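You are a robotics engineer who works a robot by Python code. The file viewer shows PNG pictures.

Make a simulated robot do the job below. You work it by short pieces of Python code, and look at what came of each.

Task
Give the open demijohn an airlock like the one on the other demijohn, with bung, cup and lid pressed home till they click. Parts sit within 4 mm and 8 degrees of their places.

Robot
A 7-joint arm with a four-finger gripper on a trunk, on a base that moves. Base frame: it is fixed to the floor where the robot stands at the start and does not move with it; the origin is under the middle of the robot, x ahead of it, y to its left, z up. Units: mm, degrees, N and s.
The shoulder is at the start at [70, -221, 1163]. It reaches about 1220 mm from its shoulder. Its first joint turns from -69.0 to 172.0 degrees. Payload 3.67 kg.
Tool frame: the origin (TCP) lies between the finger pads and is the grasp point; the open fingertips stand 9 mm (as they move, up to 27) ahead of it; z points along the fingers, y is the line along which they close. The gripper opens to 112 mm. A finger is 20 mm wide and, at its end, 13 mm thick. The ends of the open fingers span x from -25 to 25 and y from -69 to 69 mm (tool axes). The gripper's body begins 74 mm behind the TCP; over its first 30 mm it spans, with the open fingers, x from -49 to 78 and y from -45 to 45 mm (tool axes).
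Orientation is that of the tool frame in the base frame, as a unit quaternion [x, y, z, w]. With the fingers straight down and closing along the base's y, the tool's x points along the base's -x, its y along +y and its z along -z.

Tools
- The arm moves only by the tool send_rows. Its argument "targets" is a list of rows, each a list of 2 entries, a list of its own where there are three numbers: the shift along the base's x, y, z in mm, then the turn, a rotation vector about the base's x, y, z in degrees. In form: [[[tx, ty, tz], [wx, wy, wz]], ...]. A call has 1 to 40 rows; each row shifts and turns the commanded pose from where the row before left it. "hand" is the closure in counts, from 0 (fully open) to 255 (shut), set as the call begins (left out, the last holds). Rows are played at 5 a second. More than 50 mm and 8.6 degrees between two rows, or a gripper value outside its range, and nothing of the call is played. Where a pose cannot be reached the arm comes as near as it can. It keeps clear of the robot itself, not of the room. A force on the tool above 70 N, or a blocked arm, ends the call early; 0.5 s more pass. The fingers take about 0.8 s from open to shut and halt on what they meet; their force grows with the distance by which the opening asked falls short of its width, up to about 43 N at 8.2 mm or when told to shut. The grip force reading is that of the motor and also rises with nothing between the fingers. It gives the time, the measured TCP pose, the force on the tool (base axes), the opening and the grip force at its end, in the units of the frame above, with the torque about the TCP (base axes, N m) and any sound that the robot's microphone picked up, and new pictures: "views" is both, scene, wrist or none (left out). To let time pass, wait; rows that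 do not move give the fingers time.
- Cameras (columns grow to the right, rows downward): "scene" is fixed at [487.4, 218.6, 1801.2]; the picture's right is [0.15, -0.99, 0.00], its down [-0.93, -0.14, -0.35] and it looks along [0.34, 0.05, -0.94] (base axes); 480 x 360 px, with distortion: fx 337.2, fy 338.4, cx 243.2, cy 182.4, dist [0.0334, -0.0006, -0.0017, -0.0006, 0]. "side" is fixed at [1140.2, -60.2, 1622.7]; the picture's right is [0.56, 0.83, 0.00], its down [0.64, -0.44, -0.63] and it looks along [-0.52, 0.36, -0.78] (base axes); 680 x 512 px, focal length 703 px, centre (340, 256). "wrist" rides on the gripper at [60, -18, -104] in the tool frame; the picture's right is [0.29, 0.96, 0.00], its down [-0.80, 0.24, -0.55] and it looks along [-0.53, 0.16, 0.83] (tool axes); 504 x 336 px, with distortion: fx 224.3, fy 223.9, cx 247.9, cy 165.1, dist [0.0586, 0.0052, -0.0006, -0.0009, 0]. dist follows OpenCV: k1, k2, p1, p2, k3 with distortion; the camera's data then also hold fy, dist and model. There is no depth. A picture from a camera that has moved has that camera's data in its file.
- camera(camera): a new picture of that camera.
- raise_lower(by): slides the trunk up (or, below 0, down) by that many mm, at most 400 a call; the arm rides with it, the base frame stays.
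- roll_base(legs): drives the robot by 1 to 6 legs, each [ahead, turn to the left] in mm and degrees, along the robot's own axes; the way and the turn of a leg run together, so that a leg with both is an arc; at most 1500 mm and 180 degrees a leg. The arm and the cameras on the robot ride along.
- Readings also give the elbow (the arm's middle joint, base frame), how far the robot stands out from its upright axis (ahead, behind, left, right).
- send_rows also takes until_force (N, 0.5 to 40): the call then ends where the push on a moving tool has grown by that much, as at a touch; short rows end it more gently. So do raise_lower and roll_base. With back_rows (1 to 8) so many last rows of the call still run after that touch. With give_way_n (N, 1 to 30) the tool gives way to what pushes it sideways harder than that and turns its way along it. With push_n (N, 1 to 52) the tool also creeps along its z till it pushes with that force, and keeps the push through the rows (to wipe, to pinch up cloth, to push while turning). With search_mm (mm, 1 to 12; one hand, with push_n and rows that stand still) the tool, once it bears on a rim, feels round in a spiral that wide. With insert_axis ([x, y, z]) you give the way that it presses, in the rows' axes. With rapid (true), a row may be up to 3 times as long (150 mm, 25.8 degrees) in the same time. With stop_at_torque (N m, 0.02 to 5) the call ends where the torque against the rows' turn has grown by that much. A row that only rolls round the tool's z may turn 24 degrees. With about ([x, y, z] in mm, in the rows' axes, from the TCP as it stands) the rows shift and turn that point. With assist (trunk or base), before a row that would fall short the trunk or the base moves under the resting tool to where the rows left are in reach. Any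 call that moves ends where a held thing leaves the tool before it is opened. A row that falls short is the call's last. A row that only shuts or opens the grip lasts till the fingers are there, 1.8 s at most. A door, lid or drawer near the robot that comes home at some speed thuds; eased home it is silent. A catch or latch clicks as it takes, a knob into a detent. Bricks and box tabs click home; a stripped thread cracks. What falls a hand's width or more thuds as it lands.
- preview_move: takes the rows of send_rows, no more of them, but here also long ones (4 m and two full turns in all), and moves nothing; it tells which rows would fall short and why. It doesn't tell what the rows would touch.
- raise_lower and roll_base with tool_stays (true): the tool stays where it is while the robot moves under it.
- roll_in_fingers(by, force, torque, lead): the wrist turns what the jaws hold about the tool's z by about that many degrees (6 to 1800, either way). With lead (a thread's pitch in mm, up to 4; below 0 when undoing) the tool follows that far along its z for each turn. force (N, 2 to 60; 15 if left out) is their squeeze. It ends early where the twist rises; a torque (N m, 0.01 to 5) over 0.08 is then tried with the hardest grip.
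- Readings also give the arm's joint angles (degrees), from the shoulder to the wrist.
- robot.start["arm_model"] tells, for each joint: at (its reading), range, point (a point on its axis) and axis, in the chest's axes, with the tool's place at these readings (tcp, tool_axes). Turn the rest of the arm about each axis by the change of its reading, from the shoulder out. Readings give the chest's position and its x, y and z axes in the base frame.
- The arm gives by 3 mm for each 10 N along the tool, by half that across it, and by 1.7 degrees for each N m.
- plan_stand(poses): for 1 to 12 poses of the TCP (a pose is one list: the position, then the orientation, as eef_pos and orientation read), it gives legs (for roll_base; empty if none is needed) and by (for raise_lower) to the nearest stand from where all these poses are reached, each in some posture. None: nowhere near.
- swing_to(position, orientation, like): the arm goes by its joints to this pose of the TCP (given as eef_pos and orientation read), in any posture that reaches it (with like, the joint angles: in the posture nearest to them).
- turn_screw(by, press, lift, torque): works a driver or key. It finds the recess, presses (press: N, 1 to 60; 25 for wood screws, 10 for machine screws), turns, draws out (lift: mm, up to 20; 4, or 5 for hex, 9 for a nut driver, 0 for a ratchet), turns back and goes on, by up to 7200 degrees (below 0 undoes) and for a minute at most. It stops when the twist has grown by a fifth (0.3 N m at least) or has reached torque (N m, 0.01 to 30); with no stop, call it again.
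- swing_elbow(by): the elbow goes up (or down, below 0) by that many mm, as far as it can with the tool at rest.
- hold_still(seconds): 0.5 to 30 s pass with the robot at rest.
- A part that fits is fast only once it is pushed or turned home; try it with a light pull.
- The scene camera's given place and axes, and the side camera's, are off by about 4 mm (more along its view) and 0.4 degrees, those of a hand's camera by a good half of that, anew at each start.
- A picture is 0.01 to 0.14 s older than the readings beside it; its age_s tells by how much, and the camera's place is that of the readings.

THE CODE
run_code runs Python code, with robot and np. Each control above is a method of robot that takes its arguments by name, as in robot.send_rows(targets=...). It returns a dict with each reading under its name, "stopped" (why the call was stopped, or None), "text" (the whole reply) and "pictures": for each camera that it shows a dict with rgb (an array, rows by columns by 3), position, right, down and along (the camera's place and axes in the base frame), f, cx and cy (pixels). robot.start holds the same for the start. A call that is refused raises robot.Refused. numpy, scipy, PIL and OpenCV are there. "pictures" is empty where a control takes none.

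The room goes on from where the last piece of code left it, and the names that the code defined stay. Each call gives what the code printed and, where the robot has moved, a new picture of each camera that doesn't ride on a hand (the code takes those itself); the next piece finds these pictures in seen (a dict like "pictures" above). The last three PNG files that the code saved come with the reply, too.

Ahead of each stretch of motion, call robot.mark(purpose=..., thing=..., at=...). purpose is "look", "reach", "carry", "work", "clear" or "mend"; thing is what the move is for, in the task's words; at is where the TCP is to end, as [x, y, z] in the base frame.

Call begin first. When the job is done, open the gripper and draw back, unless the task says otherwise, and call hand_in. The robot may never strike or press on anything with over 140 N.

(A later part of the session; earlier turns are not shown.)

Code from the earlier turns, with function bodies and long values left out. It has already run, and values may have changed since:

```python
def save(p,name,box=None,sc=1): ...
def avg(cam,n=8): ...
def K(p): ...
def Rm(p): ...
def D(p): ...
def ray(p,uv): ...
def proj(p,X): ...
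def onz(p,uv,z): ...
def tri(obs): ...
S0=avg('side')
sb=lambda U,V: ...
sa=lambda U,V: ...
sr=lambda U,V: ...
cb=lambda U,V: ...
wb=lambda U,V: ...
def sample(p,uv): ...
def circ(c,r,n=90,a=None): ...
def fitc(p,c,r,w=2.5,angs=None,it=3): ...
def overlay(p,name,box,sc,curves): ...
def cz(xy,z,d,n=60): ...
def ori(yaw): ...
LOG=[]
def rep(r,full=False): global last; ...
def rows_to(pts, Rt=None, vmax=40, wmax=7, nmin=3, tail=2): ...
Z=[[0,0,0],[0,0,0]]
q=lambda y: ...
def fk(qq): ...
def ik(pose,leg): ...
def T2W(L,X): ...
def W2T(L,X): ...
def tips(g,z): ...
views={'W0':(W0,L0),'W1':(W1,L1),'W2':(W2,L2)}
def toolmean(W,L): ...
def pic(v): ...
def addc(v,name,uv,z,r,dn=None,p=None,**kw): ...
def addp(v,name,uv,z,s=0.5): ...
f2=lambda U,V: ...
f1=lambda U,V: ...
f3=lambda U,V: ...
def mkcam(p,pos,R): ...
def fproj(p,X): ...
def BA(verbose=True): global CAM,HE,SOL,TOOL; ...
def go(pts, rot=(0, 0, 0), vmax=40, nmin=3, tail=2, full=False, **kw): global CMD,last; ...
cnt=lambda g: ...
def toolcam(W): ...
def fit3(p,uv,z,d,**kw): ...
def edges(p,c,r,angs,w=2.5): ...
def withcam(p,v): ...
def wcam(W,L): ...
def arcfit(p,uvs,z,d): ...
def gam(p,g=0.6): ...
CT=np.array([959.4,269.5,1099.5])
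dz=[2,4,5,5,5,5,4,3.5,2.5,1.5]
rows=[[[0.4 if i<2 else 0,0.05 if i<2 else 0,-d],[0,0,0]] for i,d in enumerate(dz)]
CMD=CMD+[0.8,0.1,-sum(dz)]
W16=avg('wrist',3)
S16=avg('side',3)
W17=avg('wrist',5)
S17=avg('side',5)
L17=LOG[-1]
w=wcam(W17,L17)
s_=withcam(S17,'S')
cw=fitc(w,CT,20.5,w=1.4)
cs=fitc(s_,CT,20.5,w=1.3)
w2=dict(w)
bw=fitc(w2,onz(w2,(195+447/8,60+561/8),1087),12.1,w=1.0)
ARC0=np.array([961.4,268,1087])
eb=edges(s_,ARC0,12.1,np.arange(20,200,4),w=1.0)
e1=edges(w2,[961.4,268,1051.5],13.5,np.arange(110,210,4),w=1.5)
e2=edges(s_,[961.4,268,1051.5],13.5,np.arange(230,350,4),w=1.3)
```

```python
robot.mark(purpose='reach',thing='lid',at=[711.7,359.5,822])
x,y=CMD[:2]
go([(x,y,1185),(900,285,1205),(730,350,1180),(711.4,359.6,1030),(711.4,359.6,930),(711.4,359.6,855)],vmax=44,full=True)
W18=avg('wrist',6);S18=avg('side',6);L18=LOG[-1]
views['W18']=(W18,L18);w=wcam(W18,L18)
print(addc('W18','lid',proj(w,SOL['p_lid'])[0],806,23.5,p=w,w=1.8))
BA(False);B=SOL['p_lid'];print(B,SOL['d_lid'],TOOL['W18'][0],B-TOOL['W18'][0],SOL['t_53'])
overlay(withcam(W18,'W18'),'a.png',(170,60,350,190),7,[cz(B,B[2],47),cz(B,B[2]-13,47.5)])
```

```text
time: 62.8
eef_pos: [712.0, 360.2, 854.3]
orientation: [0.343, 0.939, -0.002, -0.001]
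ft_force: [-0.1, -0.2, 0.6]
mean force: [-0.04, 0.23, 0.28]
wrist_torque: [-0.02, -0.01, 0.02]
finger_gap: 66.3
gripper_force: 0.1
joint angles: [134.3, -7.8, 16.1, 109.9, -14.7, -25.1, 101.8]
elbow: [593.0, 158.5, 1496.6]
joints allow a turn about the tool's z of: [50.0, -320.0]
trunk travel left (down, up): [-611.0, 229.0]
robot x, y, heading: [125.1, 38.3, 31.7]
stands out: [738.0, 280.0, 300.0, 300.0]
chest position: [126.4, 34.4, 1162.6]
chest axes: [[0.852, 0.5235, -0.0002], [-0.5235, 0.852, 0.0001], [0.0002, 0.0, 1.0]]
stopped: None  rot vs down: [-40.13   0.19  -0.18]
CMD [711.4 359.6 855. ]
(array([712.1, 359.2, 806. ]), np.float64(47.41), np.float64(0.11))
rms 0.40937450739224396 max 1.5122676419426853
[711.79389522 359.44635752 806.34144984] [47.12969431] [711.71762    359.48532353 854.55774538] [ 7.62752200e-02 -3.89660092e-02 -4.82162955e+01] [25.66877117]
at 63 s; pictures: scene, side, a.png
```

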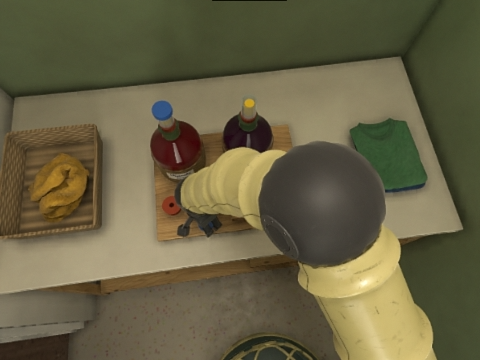

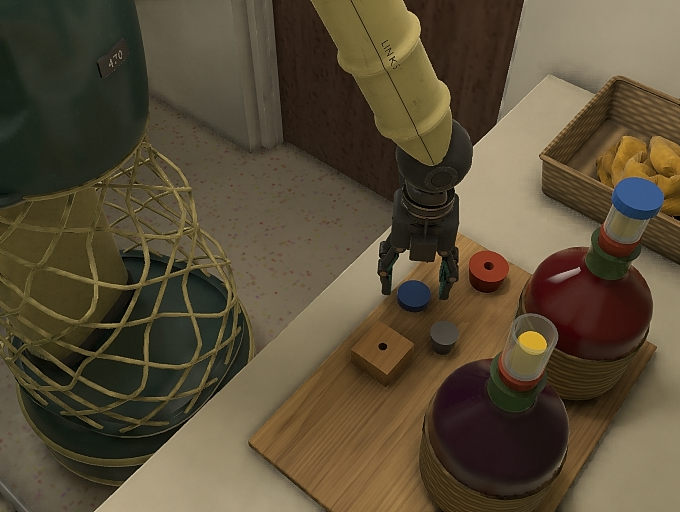

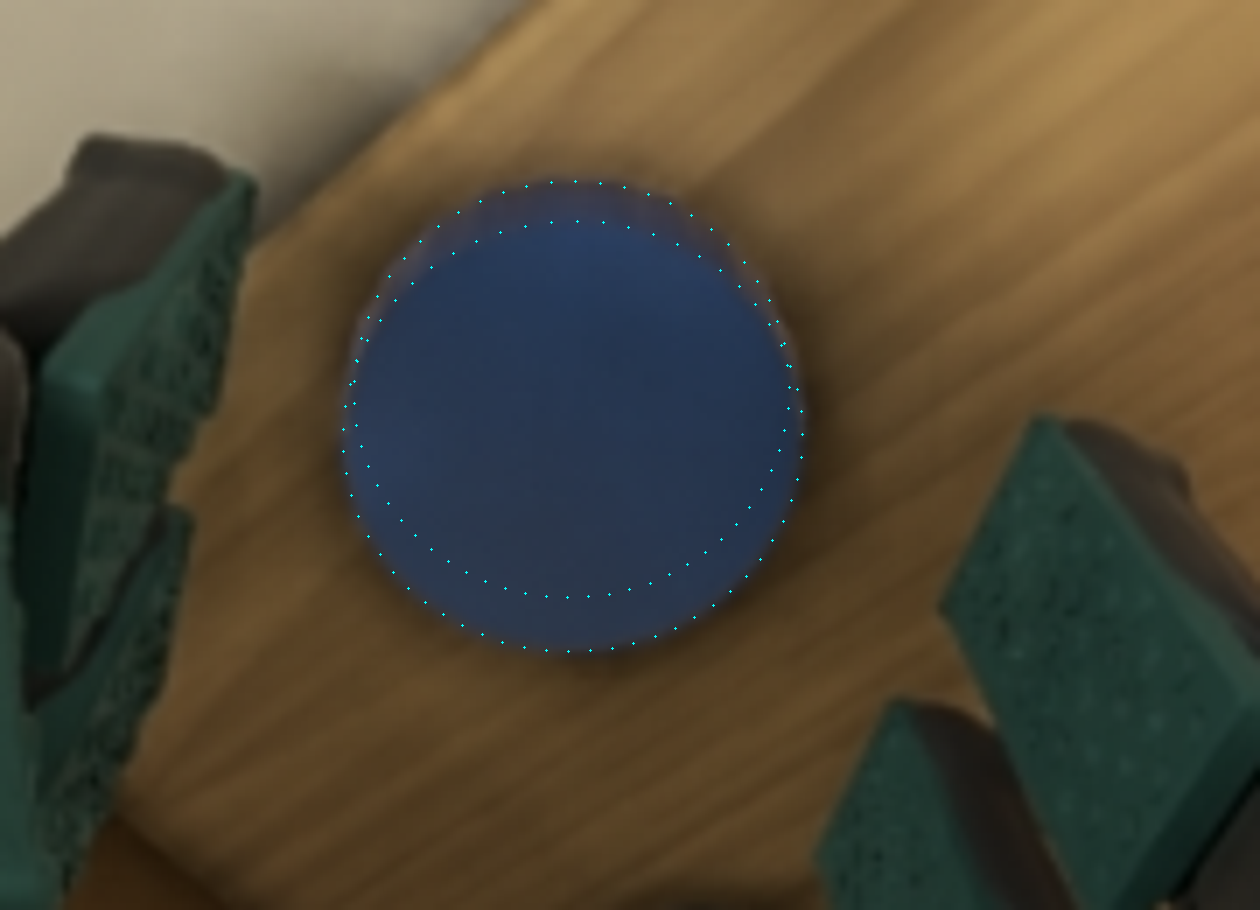

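```python
robot.mark(purpose='reach',thing='lid',at=[711.8,359.4,822.3])
go([CMD+[0.08,-0.04,-32.3]],vmax=13,tail=1)
rep(robot.send_rows(targets=[Z]*3,hand=cnt(37)))
W19=avg('wrist',5);L19=LOG[-1]
tc=toolcam(W19);lh=fit3(tc,proj(tc,[0,0,-16])[0],-16,47.1,w=1.5,angs=np.r_[np.arange(-100,20,4),np.arange(80,190,4)]);print(lh)
overlay(gam(tc,.7),'a.png',(180,70,330,200),7,[cz(lh[0],lh[0][2],47.1),cz(lh[0],lh[0][2]-13,47.5)])
```

```text
time: 63.9
eef_pos: [712.7, 359.7, 822.4]
orientation: [0.343, 0.939, -0.002, -0.001]
ft_force: [-0.7, 0.3, -0.6]
wrist_torque: [-0.02, -0.01, -0.03]
finger_gap: 66.3
gripper_force: 0.0
joints allow a turn about the tool's z of: [60.0, -320.0]
stopped: None  rot vs down: [-40.13   0.19  -0.18]
CMD [711.5 359.6 822.7]
time: 64.8
eef_pos: [711.7, 358.4, 822.7]
orientation: [0.343, 0.939, -0.002, -0.001]
ft_force: [0.1, -0.1, -0.2]
mean force: [0.14, 0.0, 0.16]
wrist_torque: [-0.02, 0.01, 0.02]
finger_gap: 47.6
gripper_force: 37.5
joints allow a turn about the tool's z of: [60.0, -320.0]
stopped: None  rot vs down: [-40.13   0.19  -0.18]
(array([  0.51,  -0.46, -15.9 ]), array([  0.57,  -0.48, -16.  ]), np.float64(47.14), np.float64(0.1))
at 65 s; pictures: scene, side, a.png
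```

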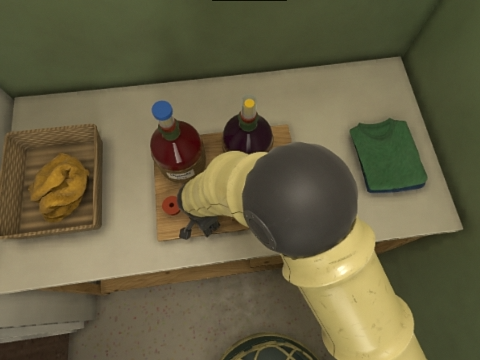

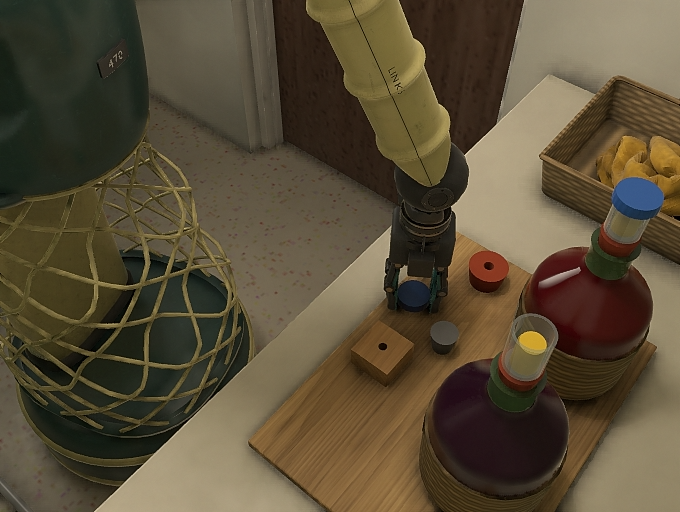

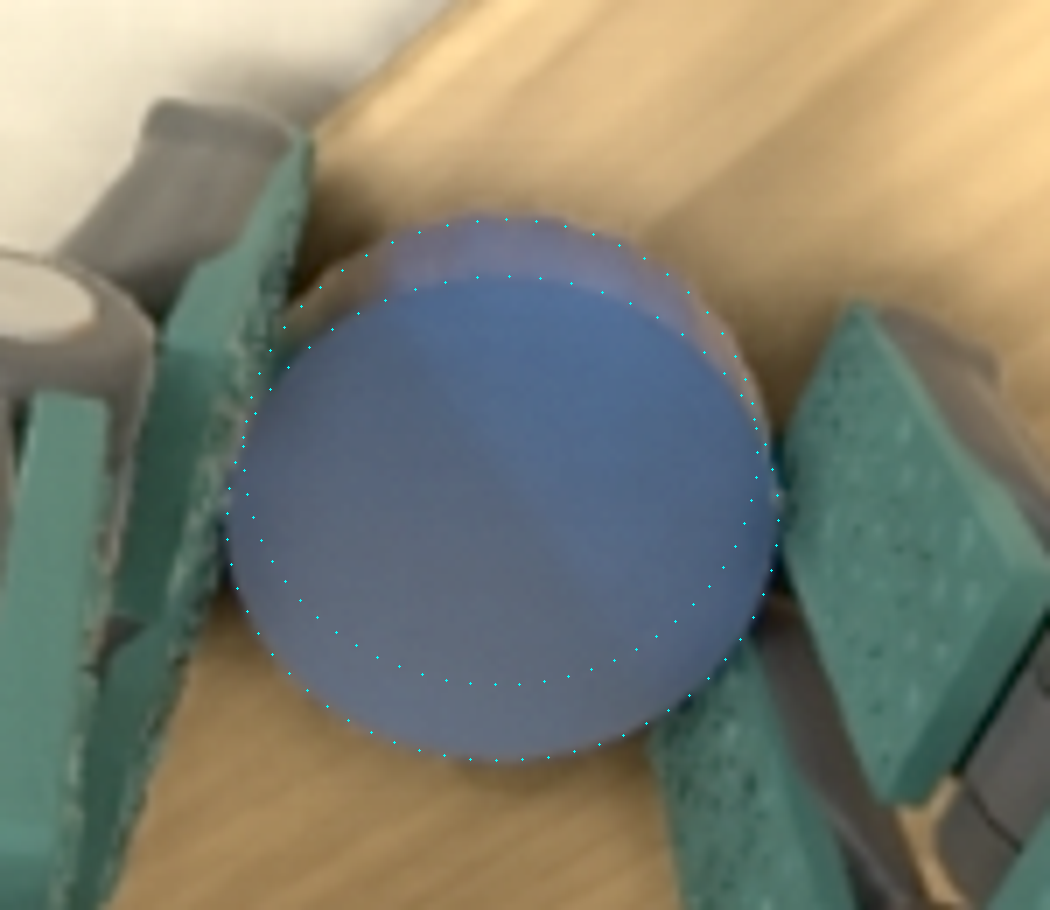

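```python
robot.mark(purpose='carry',thing='lid',at=[958.5,269.5,1118])
x,y=CMD[:2]
go([(x,y,960),(x,y,1100),(770,330,1205),(910,280,1205),(958.3,269.3,1195),(958.3,269.3,1148)],vmax=44,full=True)
W20=avg('wrist',6);S20=avg('side',6);L20=LOG[-1]
w=wcam(W20,L20);s_=withcam(S20,'S');tm=toolmean(W20,L20)[0];print('tool',tm.round(2))
cs=fitc(withcam(S18,'S'),[959,269.5,1099.2],20.5,w=1.3);CT=cs[0];print('cup side',cs);ARC0=CT
lw=fit3(w,proj(w,tm-[0,0,16])[0],tm[2]-16,47.1,w=1.5,angs=np.r_[np.arange(-100,20,4),np.arange(80,190,4)]);print('lid wrist',lw)
e1=edges(w,CT,20.5,np.arange(130,195,2),w=1.4);print('cup by wrist',arcfit(w,e1,CT[2],41))
e1=edges(w,[CT[0],CT[1],1042.7],21.5,np.arange(95,215,2),w=1.6);print('bung by wrist',arcfit(w,e1,1042.7,43))
el=edges(s_,lw[0],23.55,np.r_[np.arange(40,80,3),np.arange(140,165,3),np.arange(260,380,3)],w=1.6)
for dz_ in (-1,0,1):print('lid side',lw[0][2]+dz_,arcfit(s_,el,lw[0][2]+dz_,47.1))
overlay(gam(s_,.9),'a.png',(490,270,590,395),9,[cz(CT,CT[2],41),cz(CT,lw[0][2],47.1),cz(CT,lw[0][2]-13,47.5)])
overlay(gam(w,.9),'b.png',(195,60,310,190),9,[cz(lw[0],CT[2],41),cz(lw[0],1042.7,43),cz(lw[0],lw[0][2]-13,47.5)])
```

```text
time: 69.1
eef_pos: [959.0, 268.7, 1148.6]
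orientation: [0.343, 0.939, -0.002, -0.001]
ft_force: [0.7, 0.4, 0.0]
mean force: [-0.38, 0.61, -0.05]
wrist_torque: [-0.03, -0.03, 0.01]
finger_gap: 47.6
gripper_force: 37.3
joint angles: [144.3, 11.5, 12.1, 84.6, -18.5, -62.9, 83.8]
elbow: [631.7, -27.1, 1559.0]
joints allow a turn about the tool's z of: [120.0, -280.0]
trunk travel left (down, up): [-611.0, 229.0]
robot x, y, heading: [125.1, 38.3, 31.7]
stands out: [891.0, 280.0, 300.0, 395.0]
chest position: [126.5, 34.0, 1162.4]
chest axes: [[0.8521, 0.5235, -0.0002], [-0.5235, 0.8521, 0.0004], [0.0004, -0.0002, 1.0]]
stopped: None  rot vs down: [-40.13   0.19  -0.18]
CMD [ 958.3  269.3 1148. ]
tool [ 957.92  268.59 1147.97]
cup side (array([ 959.21121741,  269.48945   , 1099.2       ]), np.float64(20.541889605104043), np.float64(0.17262259156016135))
lid wrist (array([ 958.52,  268.19, 1131.81]), array([ 958.44,  268.23, 1131.97]), np.float64(47.04), np.float64(0.11))
cup by wrist (array([959.62, 268.89]), np.float64(0.1))
bung by wrist (array([959.  , 268.55]), np.float64(0.09))
lid side 1130.81 (array([958.91, 268.79]), np.float64(0.13))
lid side 1131.81 (array([959.25, 268.12]), np.float64(0.12))
lid side 1132.81 (array([959.58, 267.46]), np.float64(0.14))
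at 69 s; pictures: scene, side, a.png, b.png
```

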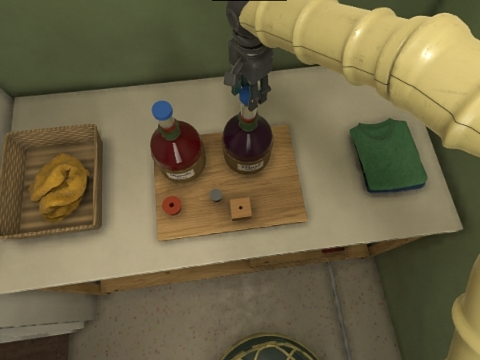

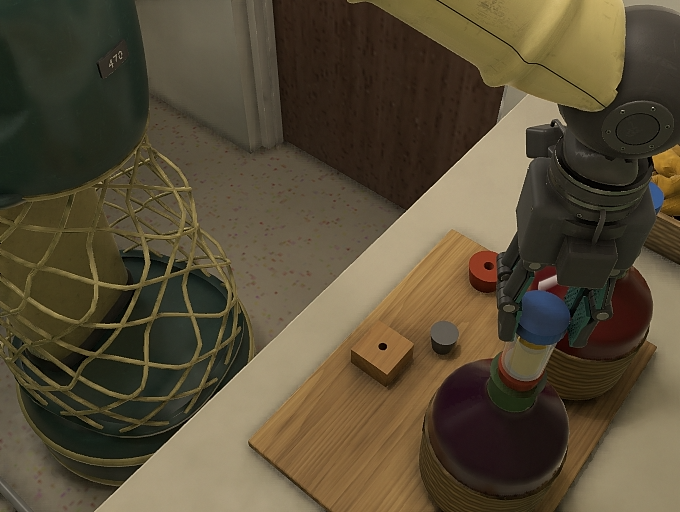

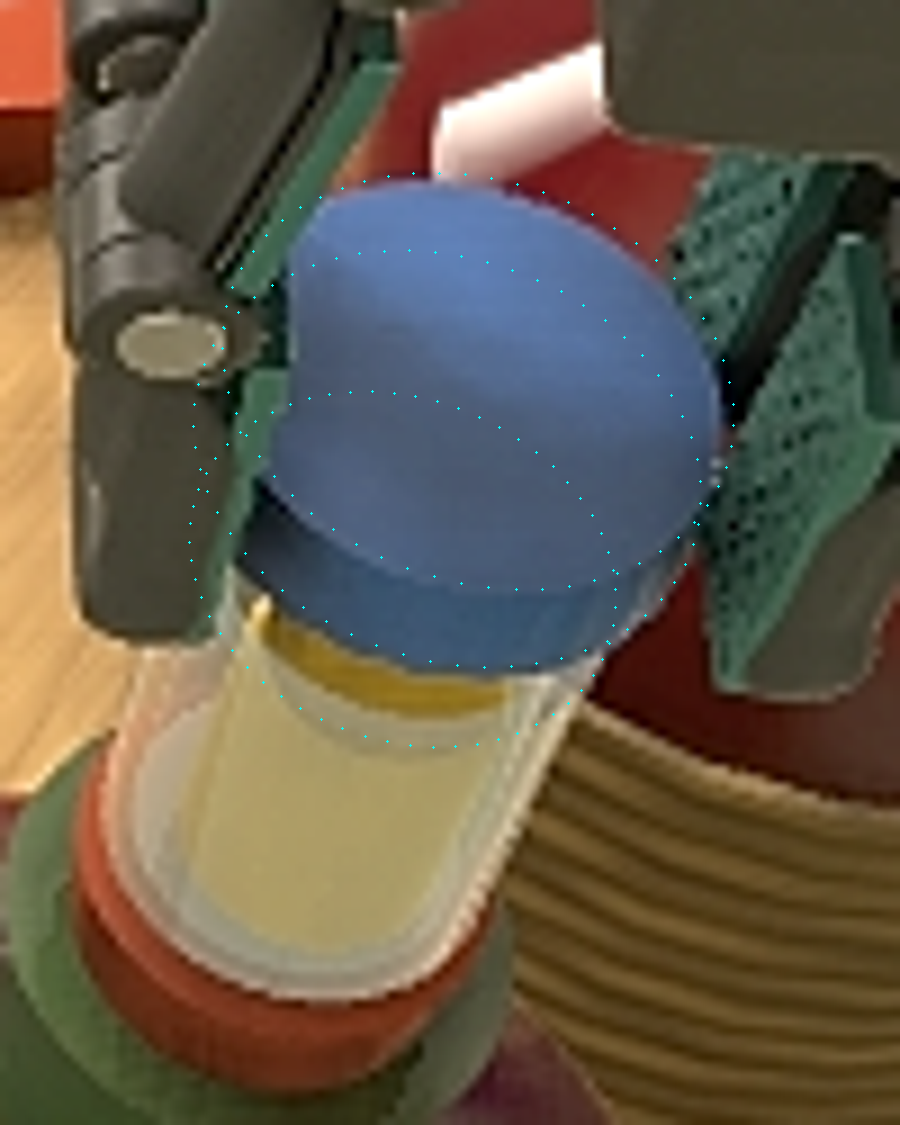

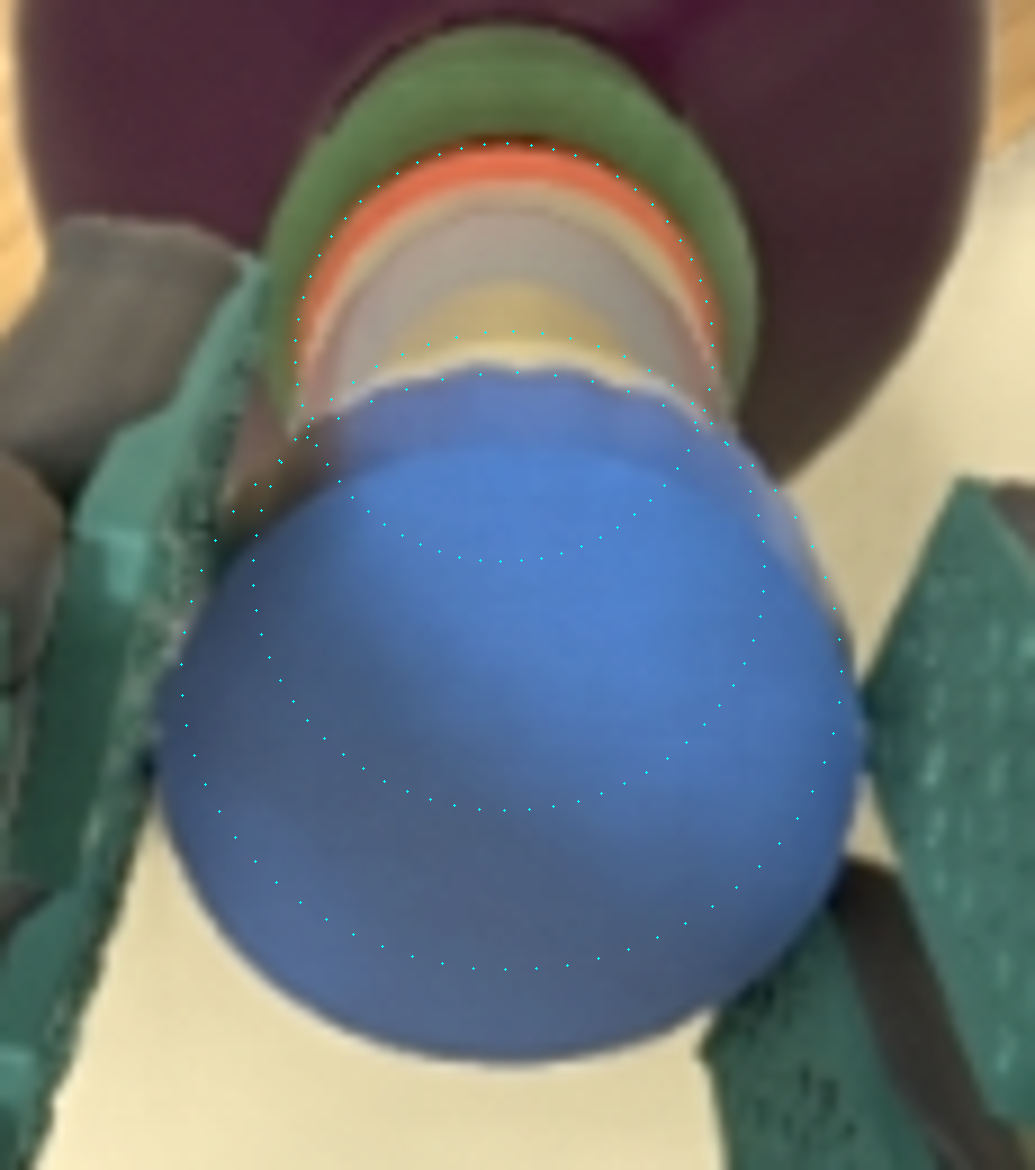

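```python
dz=[3,4.5,4.5,3.5,2.5]+[2]*8
rows=[[[0.3 if i<2 else 0,0.35 if i<2 else 0,-d],[0,0,0]] for i,d in enumerate(dz)]
r=rep(robot.send_rows(targets=rows+[Z],until_force=9))
def lidcheck():
    global W21,S21,L21
    W21=avg('wrist',4);S21=avg('side',4);L21=LOG[-1]
    w=wcam(W21,L21);s_=withcam(S21,'S');tm=toolmean(W21,L21)[0];print('tool',tm.round(2))
    lw=fit3(w,proj(w,tm-[0,0,16])[0],tm[2]-16,47.1,w=1.5,angs=np.r_[np.arange(-100,20,4),np.arange(80,190,4)]);print('lid wrist',lw,lw[0]-tm)
    el=edges(s_,lw[0],23.55,np.r_[np.arange(40,80,3),np.arange(140,165,3),np.arange(260,380,3)],w=1.6);print('lid side',arcfit(s_,el,lw[0][2],47.1))
    overlay(gam(s_,.9),'a.png',(490,290,590,400),8,[cz(CT,lw[0][2],47.1),cz(CT,lw[0][2]-13,47.5)])
    save(gam(w,.9),'b.png',(195,60,310,190),6)
lidcheck()
```

```text
time: 72.2
eef_pos: [960.4, 269.3, 1121.9]
orientation: [0.343, 0.939, -0.004, -0.003]
ft_force: [-0.9, -1.1, -0.2]
wrist_torque: [-0.14, 0.14, -0.01]
finger_gap: 47.6
gripper_force: 37.6
joints allow a turn about the tool's z of: [120.0, -280.0]
heard: snap
stopped in row 13: the force on the tool changed by as much as was asked; the commanded pose now lies on the row's line, as far along as the tool got
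stopped: stopped in row 13: the force on the tool changed by as much as was asked; the commanded pose now lies on the row's line, as far along as the tool got  rot vs down: [-40.13   0.48  -0.31]
tool [ 959.11  269.4  1121.32]
lid wrist (array([ 959.71,  268.83, 1104.89]), array([ 959.49,  268.92, 1105.32]), np.float64(46.93), np.float64(0.12)) [  0.60362022  -0.56880214 -16.43161051]
lid side (array([959.66, 269.41]), np.float64(0.16))
at 72 s; pictures: scene, side, a.png, b.png
```

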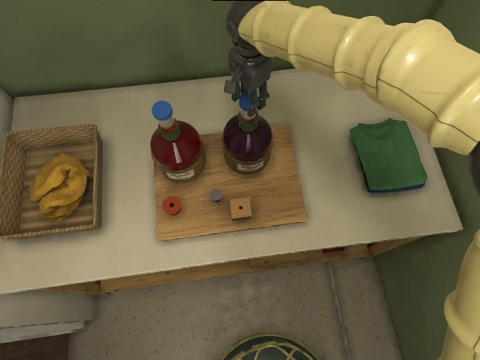

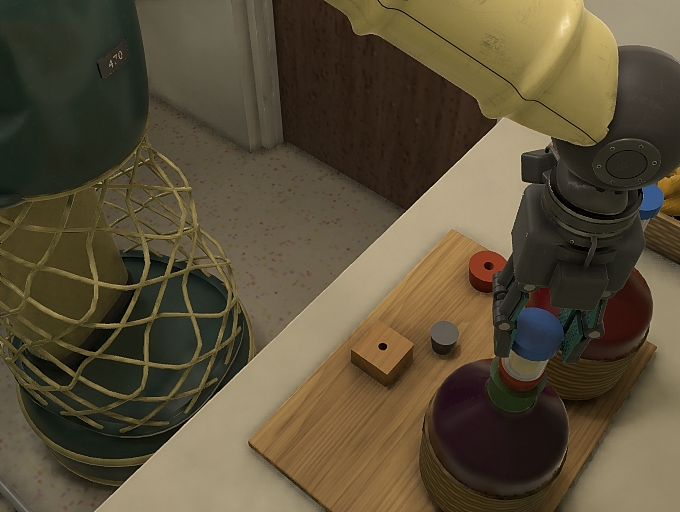

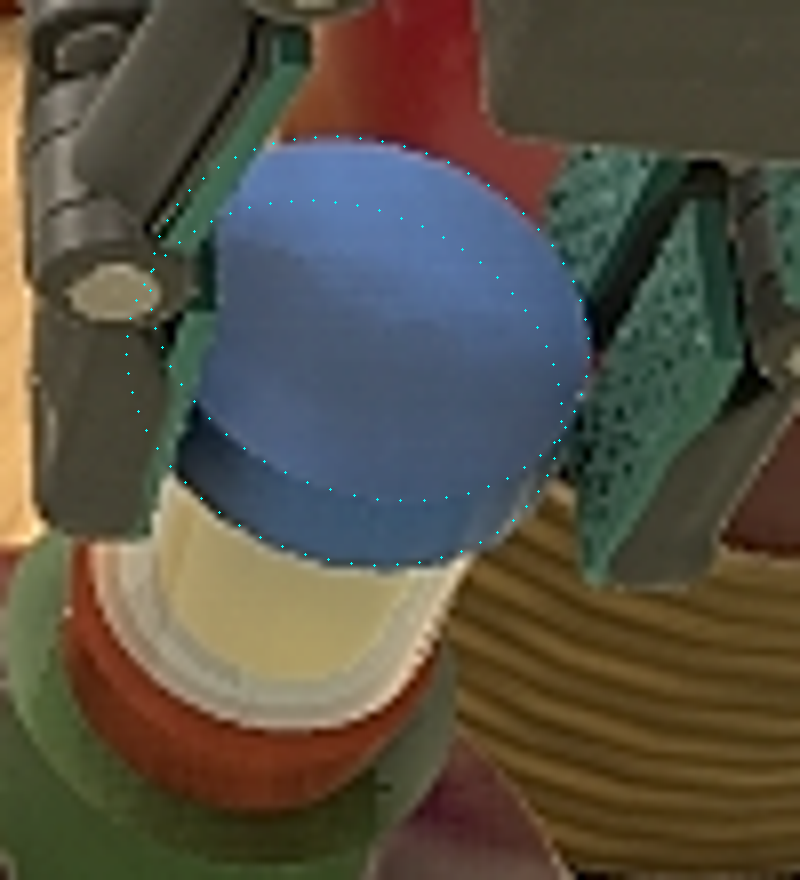

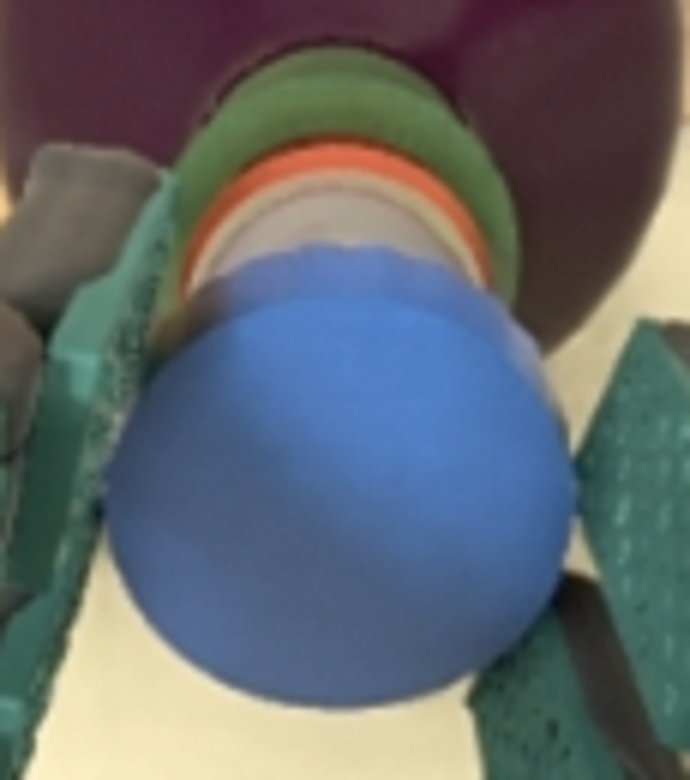

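```python
robot.mark(purpose='work',thing='lid',at=[959,269.4,1121])
r=rep(robot.send_rows(targets=[[[0,0,-2.5],[0,0,0]]]*2+[Z]*2))
z1=r['eef_pos'][2];F=r['ft_force'][2]
if F>7 and abs(z1-1121.9)<1.5:
    r=rep(robot.send_rows(targets=[[[0,0,2.25],[0,0,0]]]*3+[Z]*3))
lidcheck()
```

```text
time: 73.1
eef_pos: [960.5, 269.5, 1121.9]
orientation: [0.343, 0.939, -0.005, -0.003]
ft_force: [-2.7, -3.3, 8.7]
mean force: [-3.05, -2.58, 8.12]
wrist_torque: [-0.22, 0.22, 0.02]
finger_gap: 47.6
gripper_force: 37.2
joints allow a turn about the tool's z of: [120.0, -280.0]
stopped: None  rot vs down: [-40.13   0.52  -0.42]
time: 74.5
eef_pos: [960.1, 269.5, 1120.5]
orientation: [0.343, 0.939, -0.005, -0.005]
ft_force: [-3.4, -2.8, -4.9]
mean force: [-3.75, -2.41, -4.29]
wrist_torque: [-0.18, 0.27, 0.0]
finger_gap: 47.6
gripper_force: 37.4
joints allow a turn about the tool's z of: [120.0, -280.0]
stopped: None  rot vs down: [-40.13   0.73  -0.34]
tool [ 959.43  269.9  1120.47]
lid wrist (array([ 959.97,  269.27, 1103.94]), array([ 959.71,  269.38, 1104.47]), np.float64(46.89), np.float64(0.14)) [  0.54494617  -0.62650448 -16.53100966]
lid side (array([959.91, 270.28]), np.float64(0.23))
at 75 s; pictures: scene, side, a.png, b.png
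```

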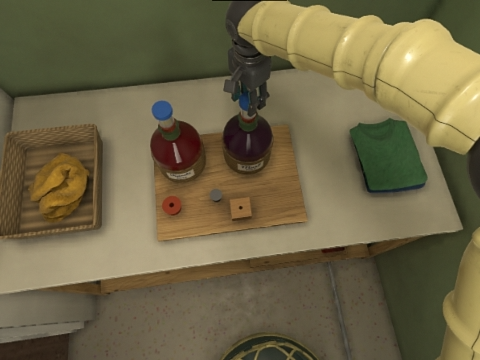

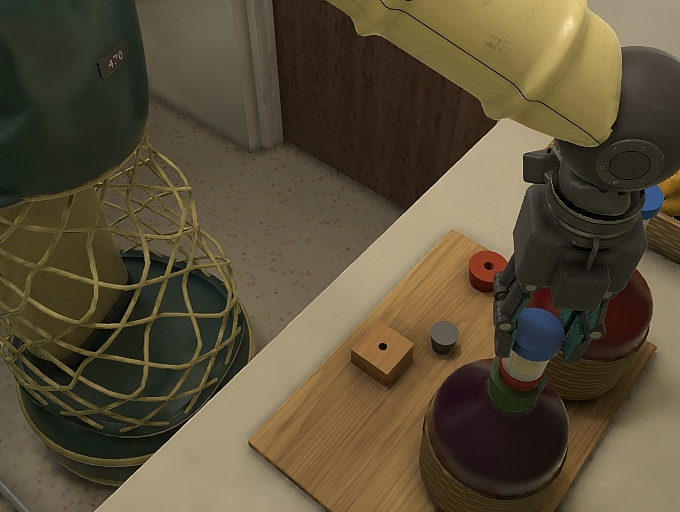

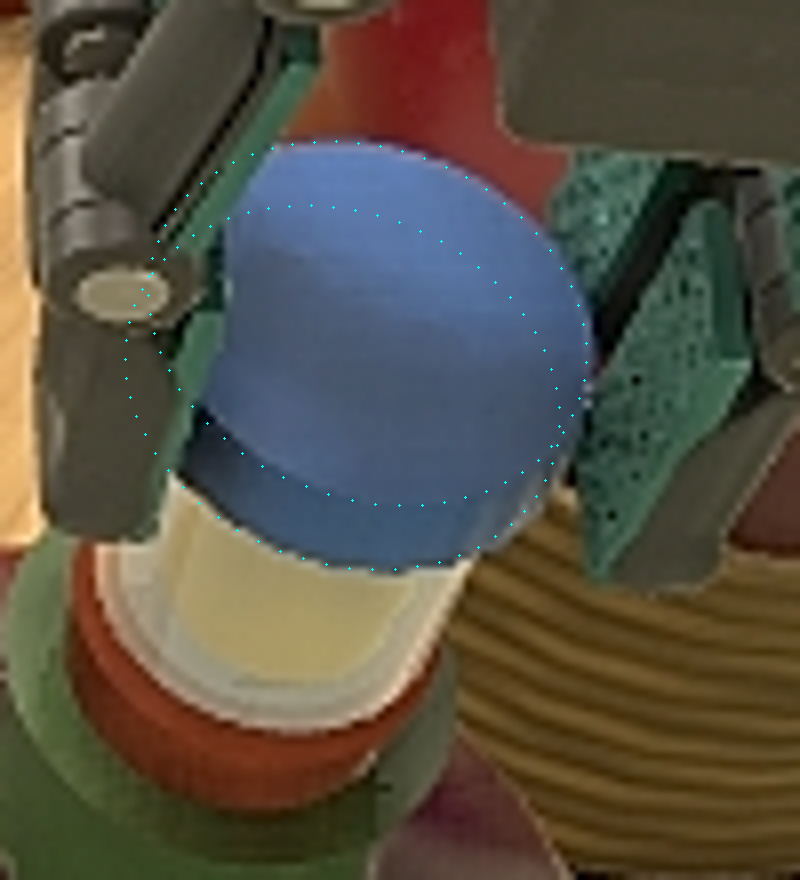

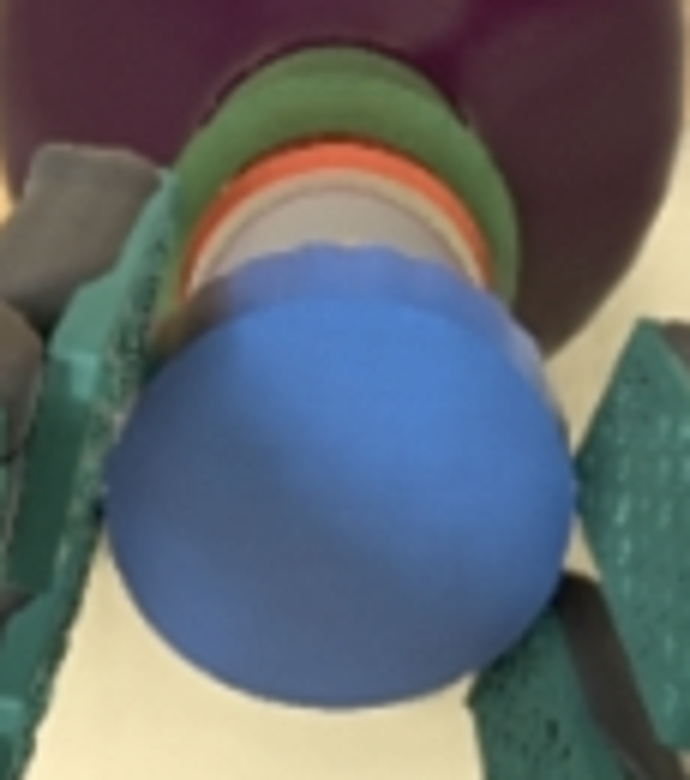

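```python
CMD=np.array([959,269.5,1122.])
robot.mark(purpose='clear',thing='lid',at=[800,150,1220])
rep(robot.send_rows(targets=[Z]*2,hand=0))
go([(959,269.5,1215),(920,240,1225),(800,150,1220)],vmax=40,full=True)
SF=avg('side',8);CF=avg('scene',8)
s_=withcam(SF,'S');c_=withcam(CF,'C')
save(gam(SF,.9),'a.png',(470,165,680,425),5)
d=np.abs(SF['rgb'].astype(int)-S0['rgb'].astype(int)).clip(0,63).astype(np.uint8)*4
save(d,'b.png',(230,60,680,512),2.4)
save(CF,'c.png',(135,75,325,255),6)
ls=fitc(s_,[959.2,269.5,1104.5],23.5);lc=fitc(c_,[959.2,269.5,1104.5],23.5);print(ls,lc)
print('lid',tri([(s_,proj(s_,ls[0])[0]),(c_,proj(c_,lc[0])[0])]),'model lid',SOL['p_reflid'],'neck',SOL['p_neck'])
for k,r_ in (('reflid',23.5),('bungL',28.5),('grey',19.1)): print(k,(fitc(s_,SOL['p_'+k],r_)[0]-fitc(withcam(S0,'S'),SOL['p_'+k],r_)[0]).round(2))
ARC0=np.array([961.4,268,1051.5]);e2=edges(s_,ARC0,13.5,np.arange(230,350,4),w=1.8);print('bell foot',arcfit(s_,e2,1051.2,27))
```

```text
time: 76.0
eef_pos: [959.0, 270.3, 1121.2]
orientation: [0.343, 0.939, -0.006, -0.005]
ft_force: [-0.8, 0.1, -0.1]
mean force: [-0.25, 0.06, 0.07]
wrist_torque: [0.02, -0.01, 0.02]
finger_gap: 112.1
gripper_force: 0.1
joints allow a turn about the tool's z of: [120.0, -280.0]
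stopped: None  rot vs down: [-40.13   0.77  -0.45]
time: 78.6
eef_pos: [802.2, 147.5, 1220.9]
orientation: [0.343, 0.939, 0.0, 0.003]
ft_force: [0.0, 0.2, -0.2]
mean force: [-0.69, -0.07, 0.32]
wrist_torque: [-0.05, -0.04, 0.0]
finger_gap: 112.1
gripper_force: 0.0
joint angles: [168.0, 15.1, 7.7, 110.4, -19.0, -60.5, 86.0]
elbow: [486.1, -156.7, 1650.4]
joints allow a turn about the tool's z of: [120.0, -300.0]
trunk travel left (down, up): [-611.0, 229.0]
robot x, y, heading: [125.1, 38.3, 31.7]
stands out: [717.0, 280.0, 300.0, 429.0]
chest position: [126.3, 35.1, 1163.7]
chest axes: [[0.852, 0.5235, -0.0003], [-0.5235, 0.852, 0.0003], [0.0004, -0.0001, 1.0]]
stopped: None  rot vs down: [-40.13  -0.32  -0.12]
CMD [ 800.  150. 1220.]
(array([ 959.93976338,  269.97929476, 1104.5       ]), np.float64(23.528197773515213), np.float64(0.12489408317537354)) (array([ 958.17622633,  270.92713287, 1104.5       ]), np.float64(23.383029290911875), np.float64(0.22191915223363345))
lid (array([ 959.33971471,  271.06293546, 1102.7888999 ]), [array([-0.,  0.]), array([-0., -0.])]) model lid [ 899.901025    472.66291996 1105.25769447] neck [ 958.50643849  270.24166106 1027.09011485]
reflid [0.03 0.03 0.  ]
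bungL [0.07 0.03 0.  ]
grey [0.15 0.07 0.  ]
bell foot (array([960.87, 269.02]), np.float64(0.16))
at 79 s; pictures: scene, side, a.png, b.png, c.png
```

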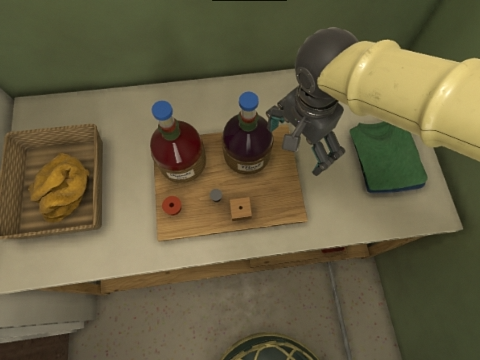

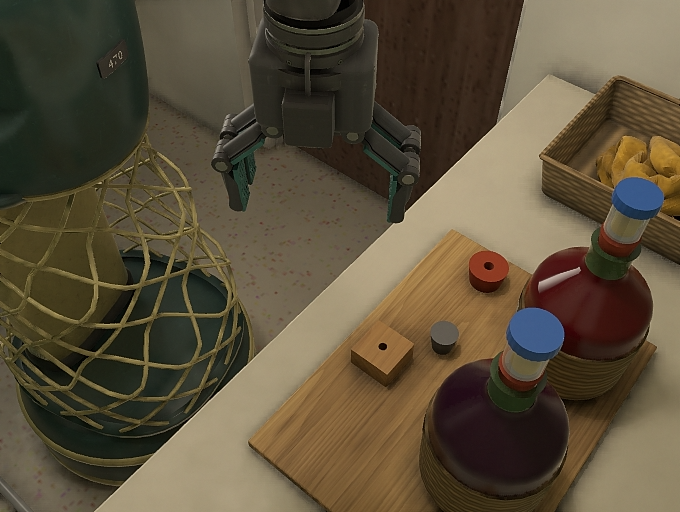

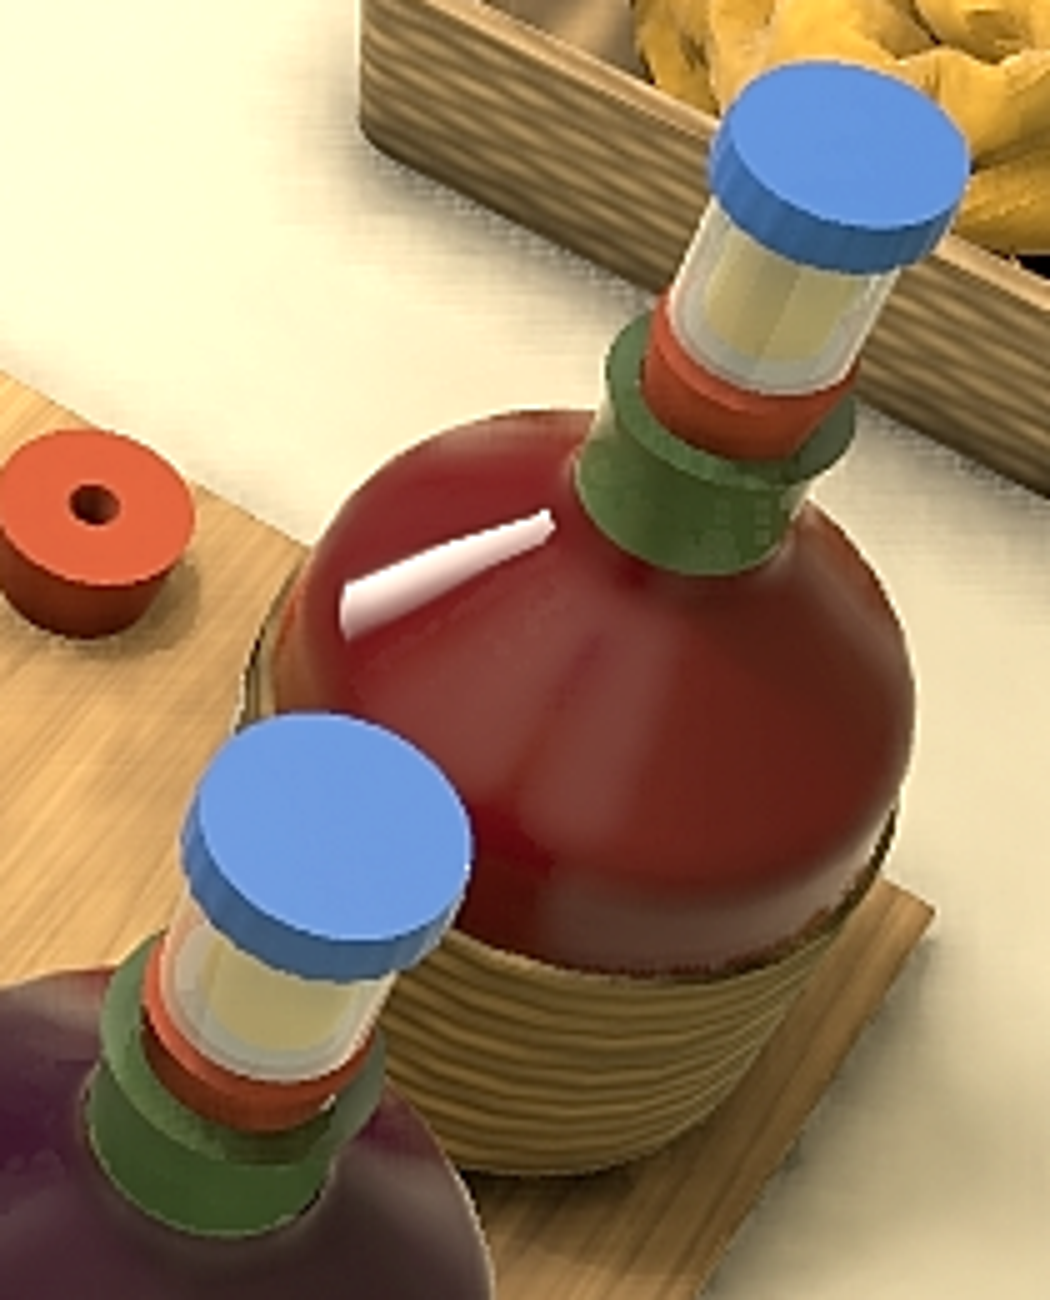

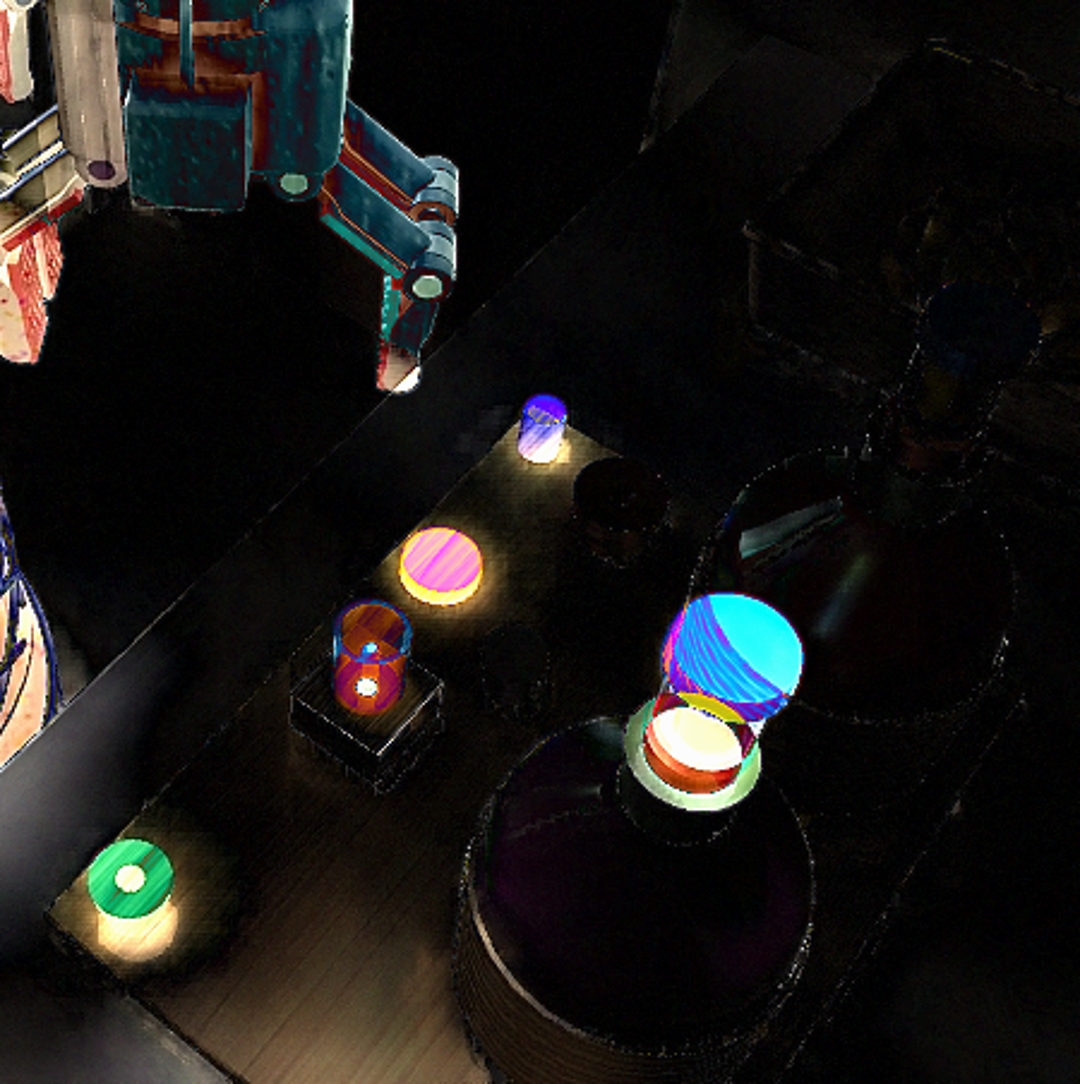

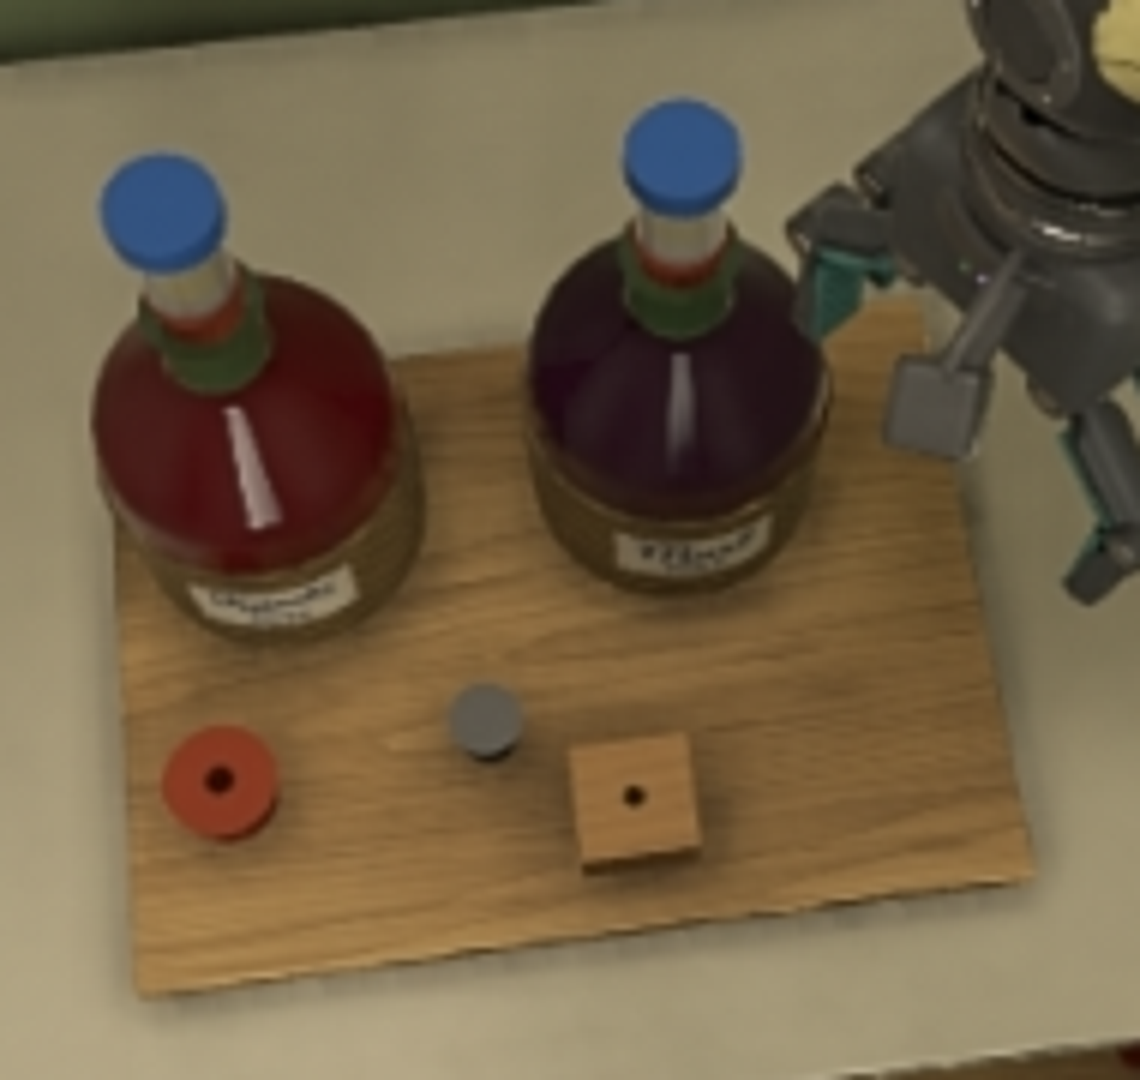

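Request:
hand_in()

```text
Handed in.
```

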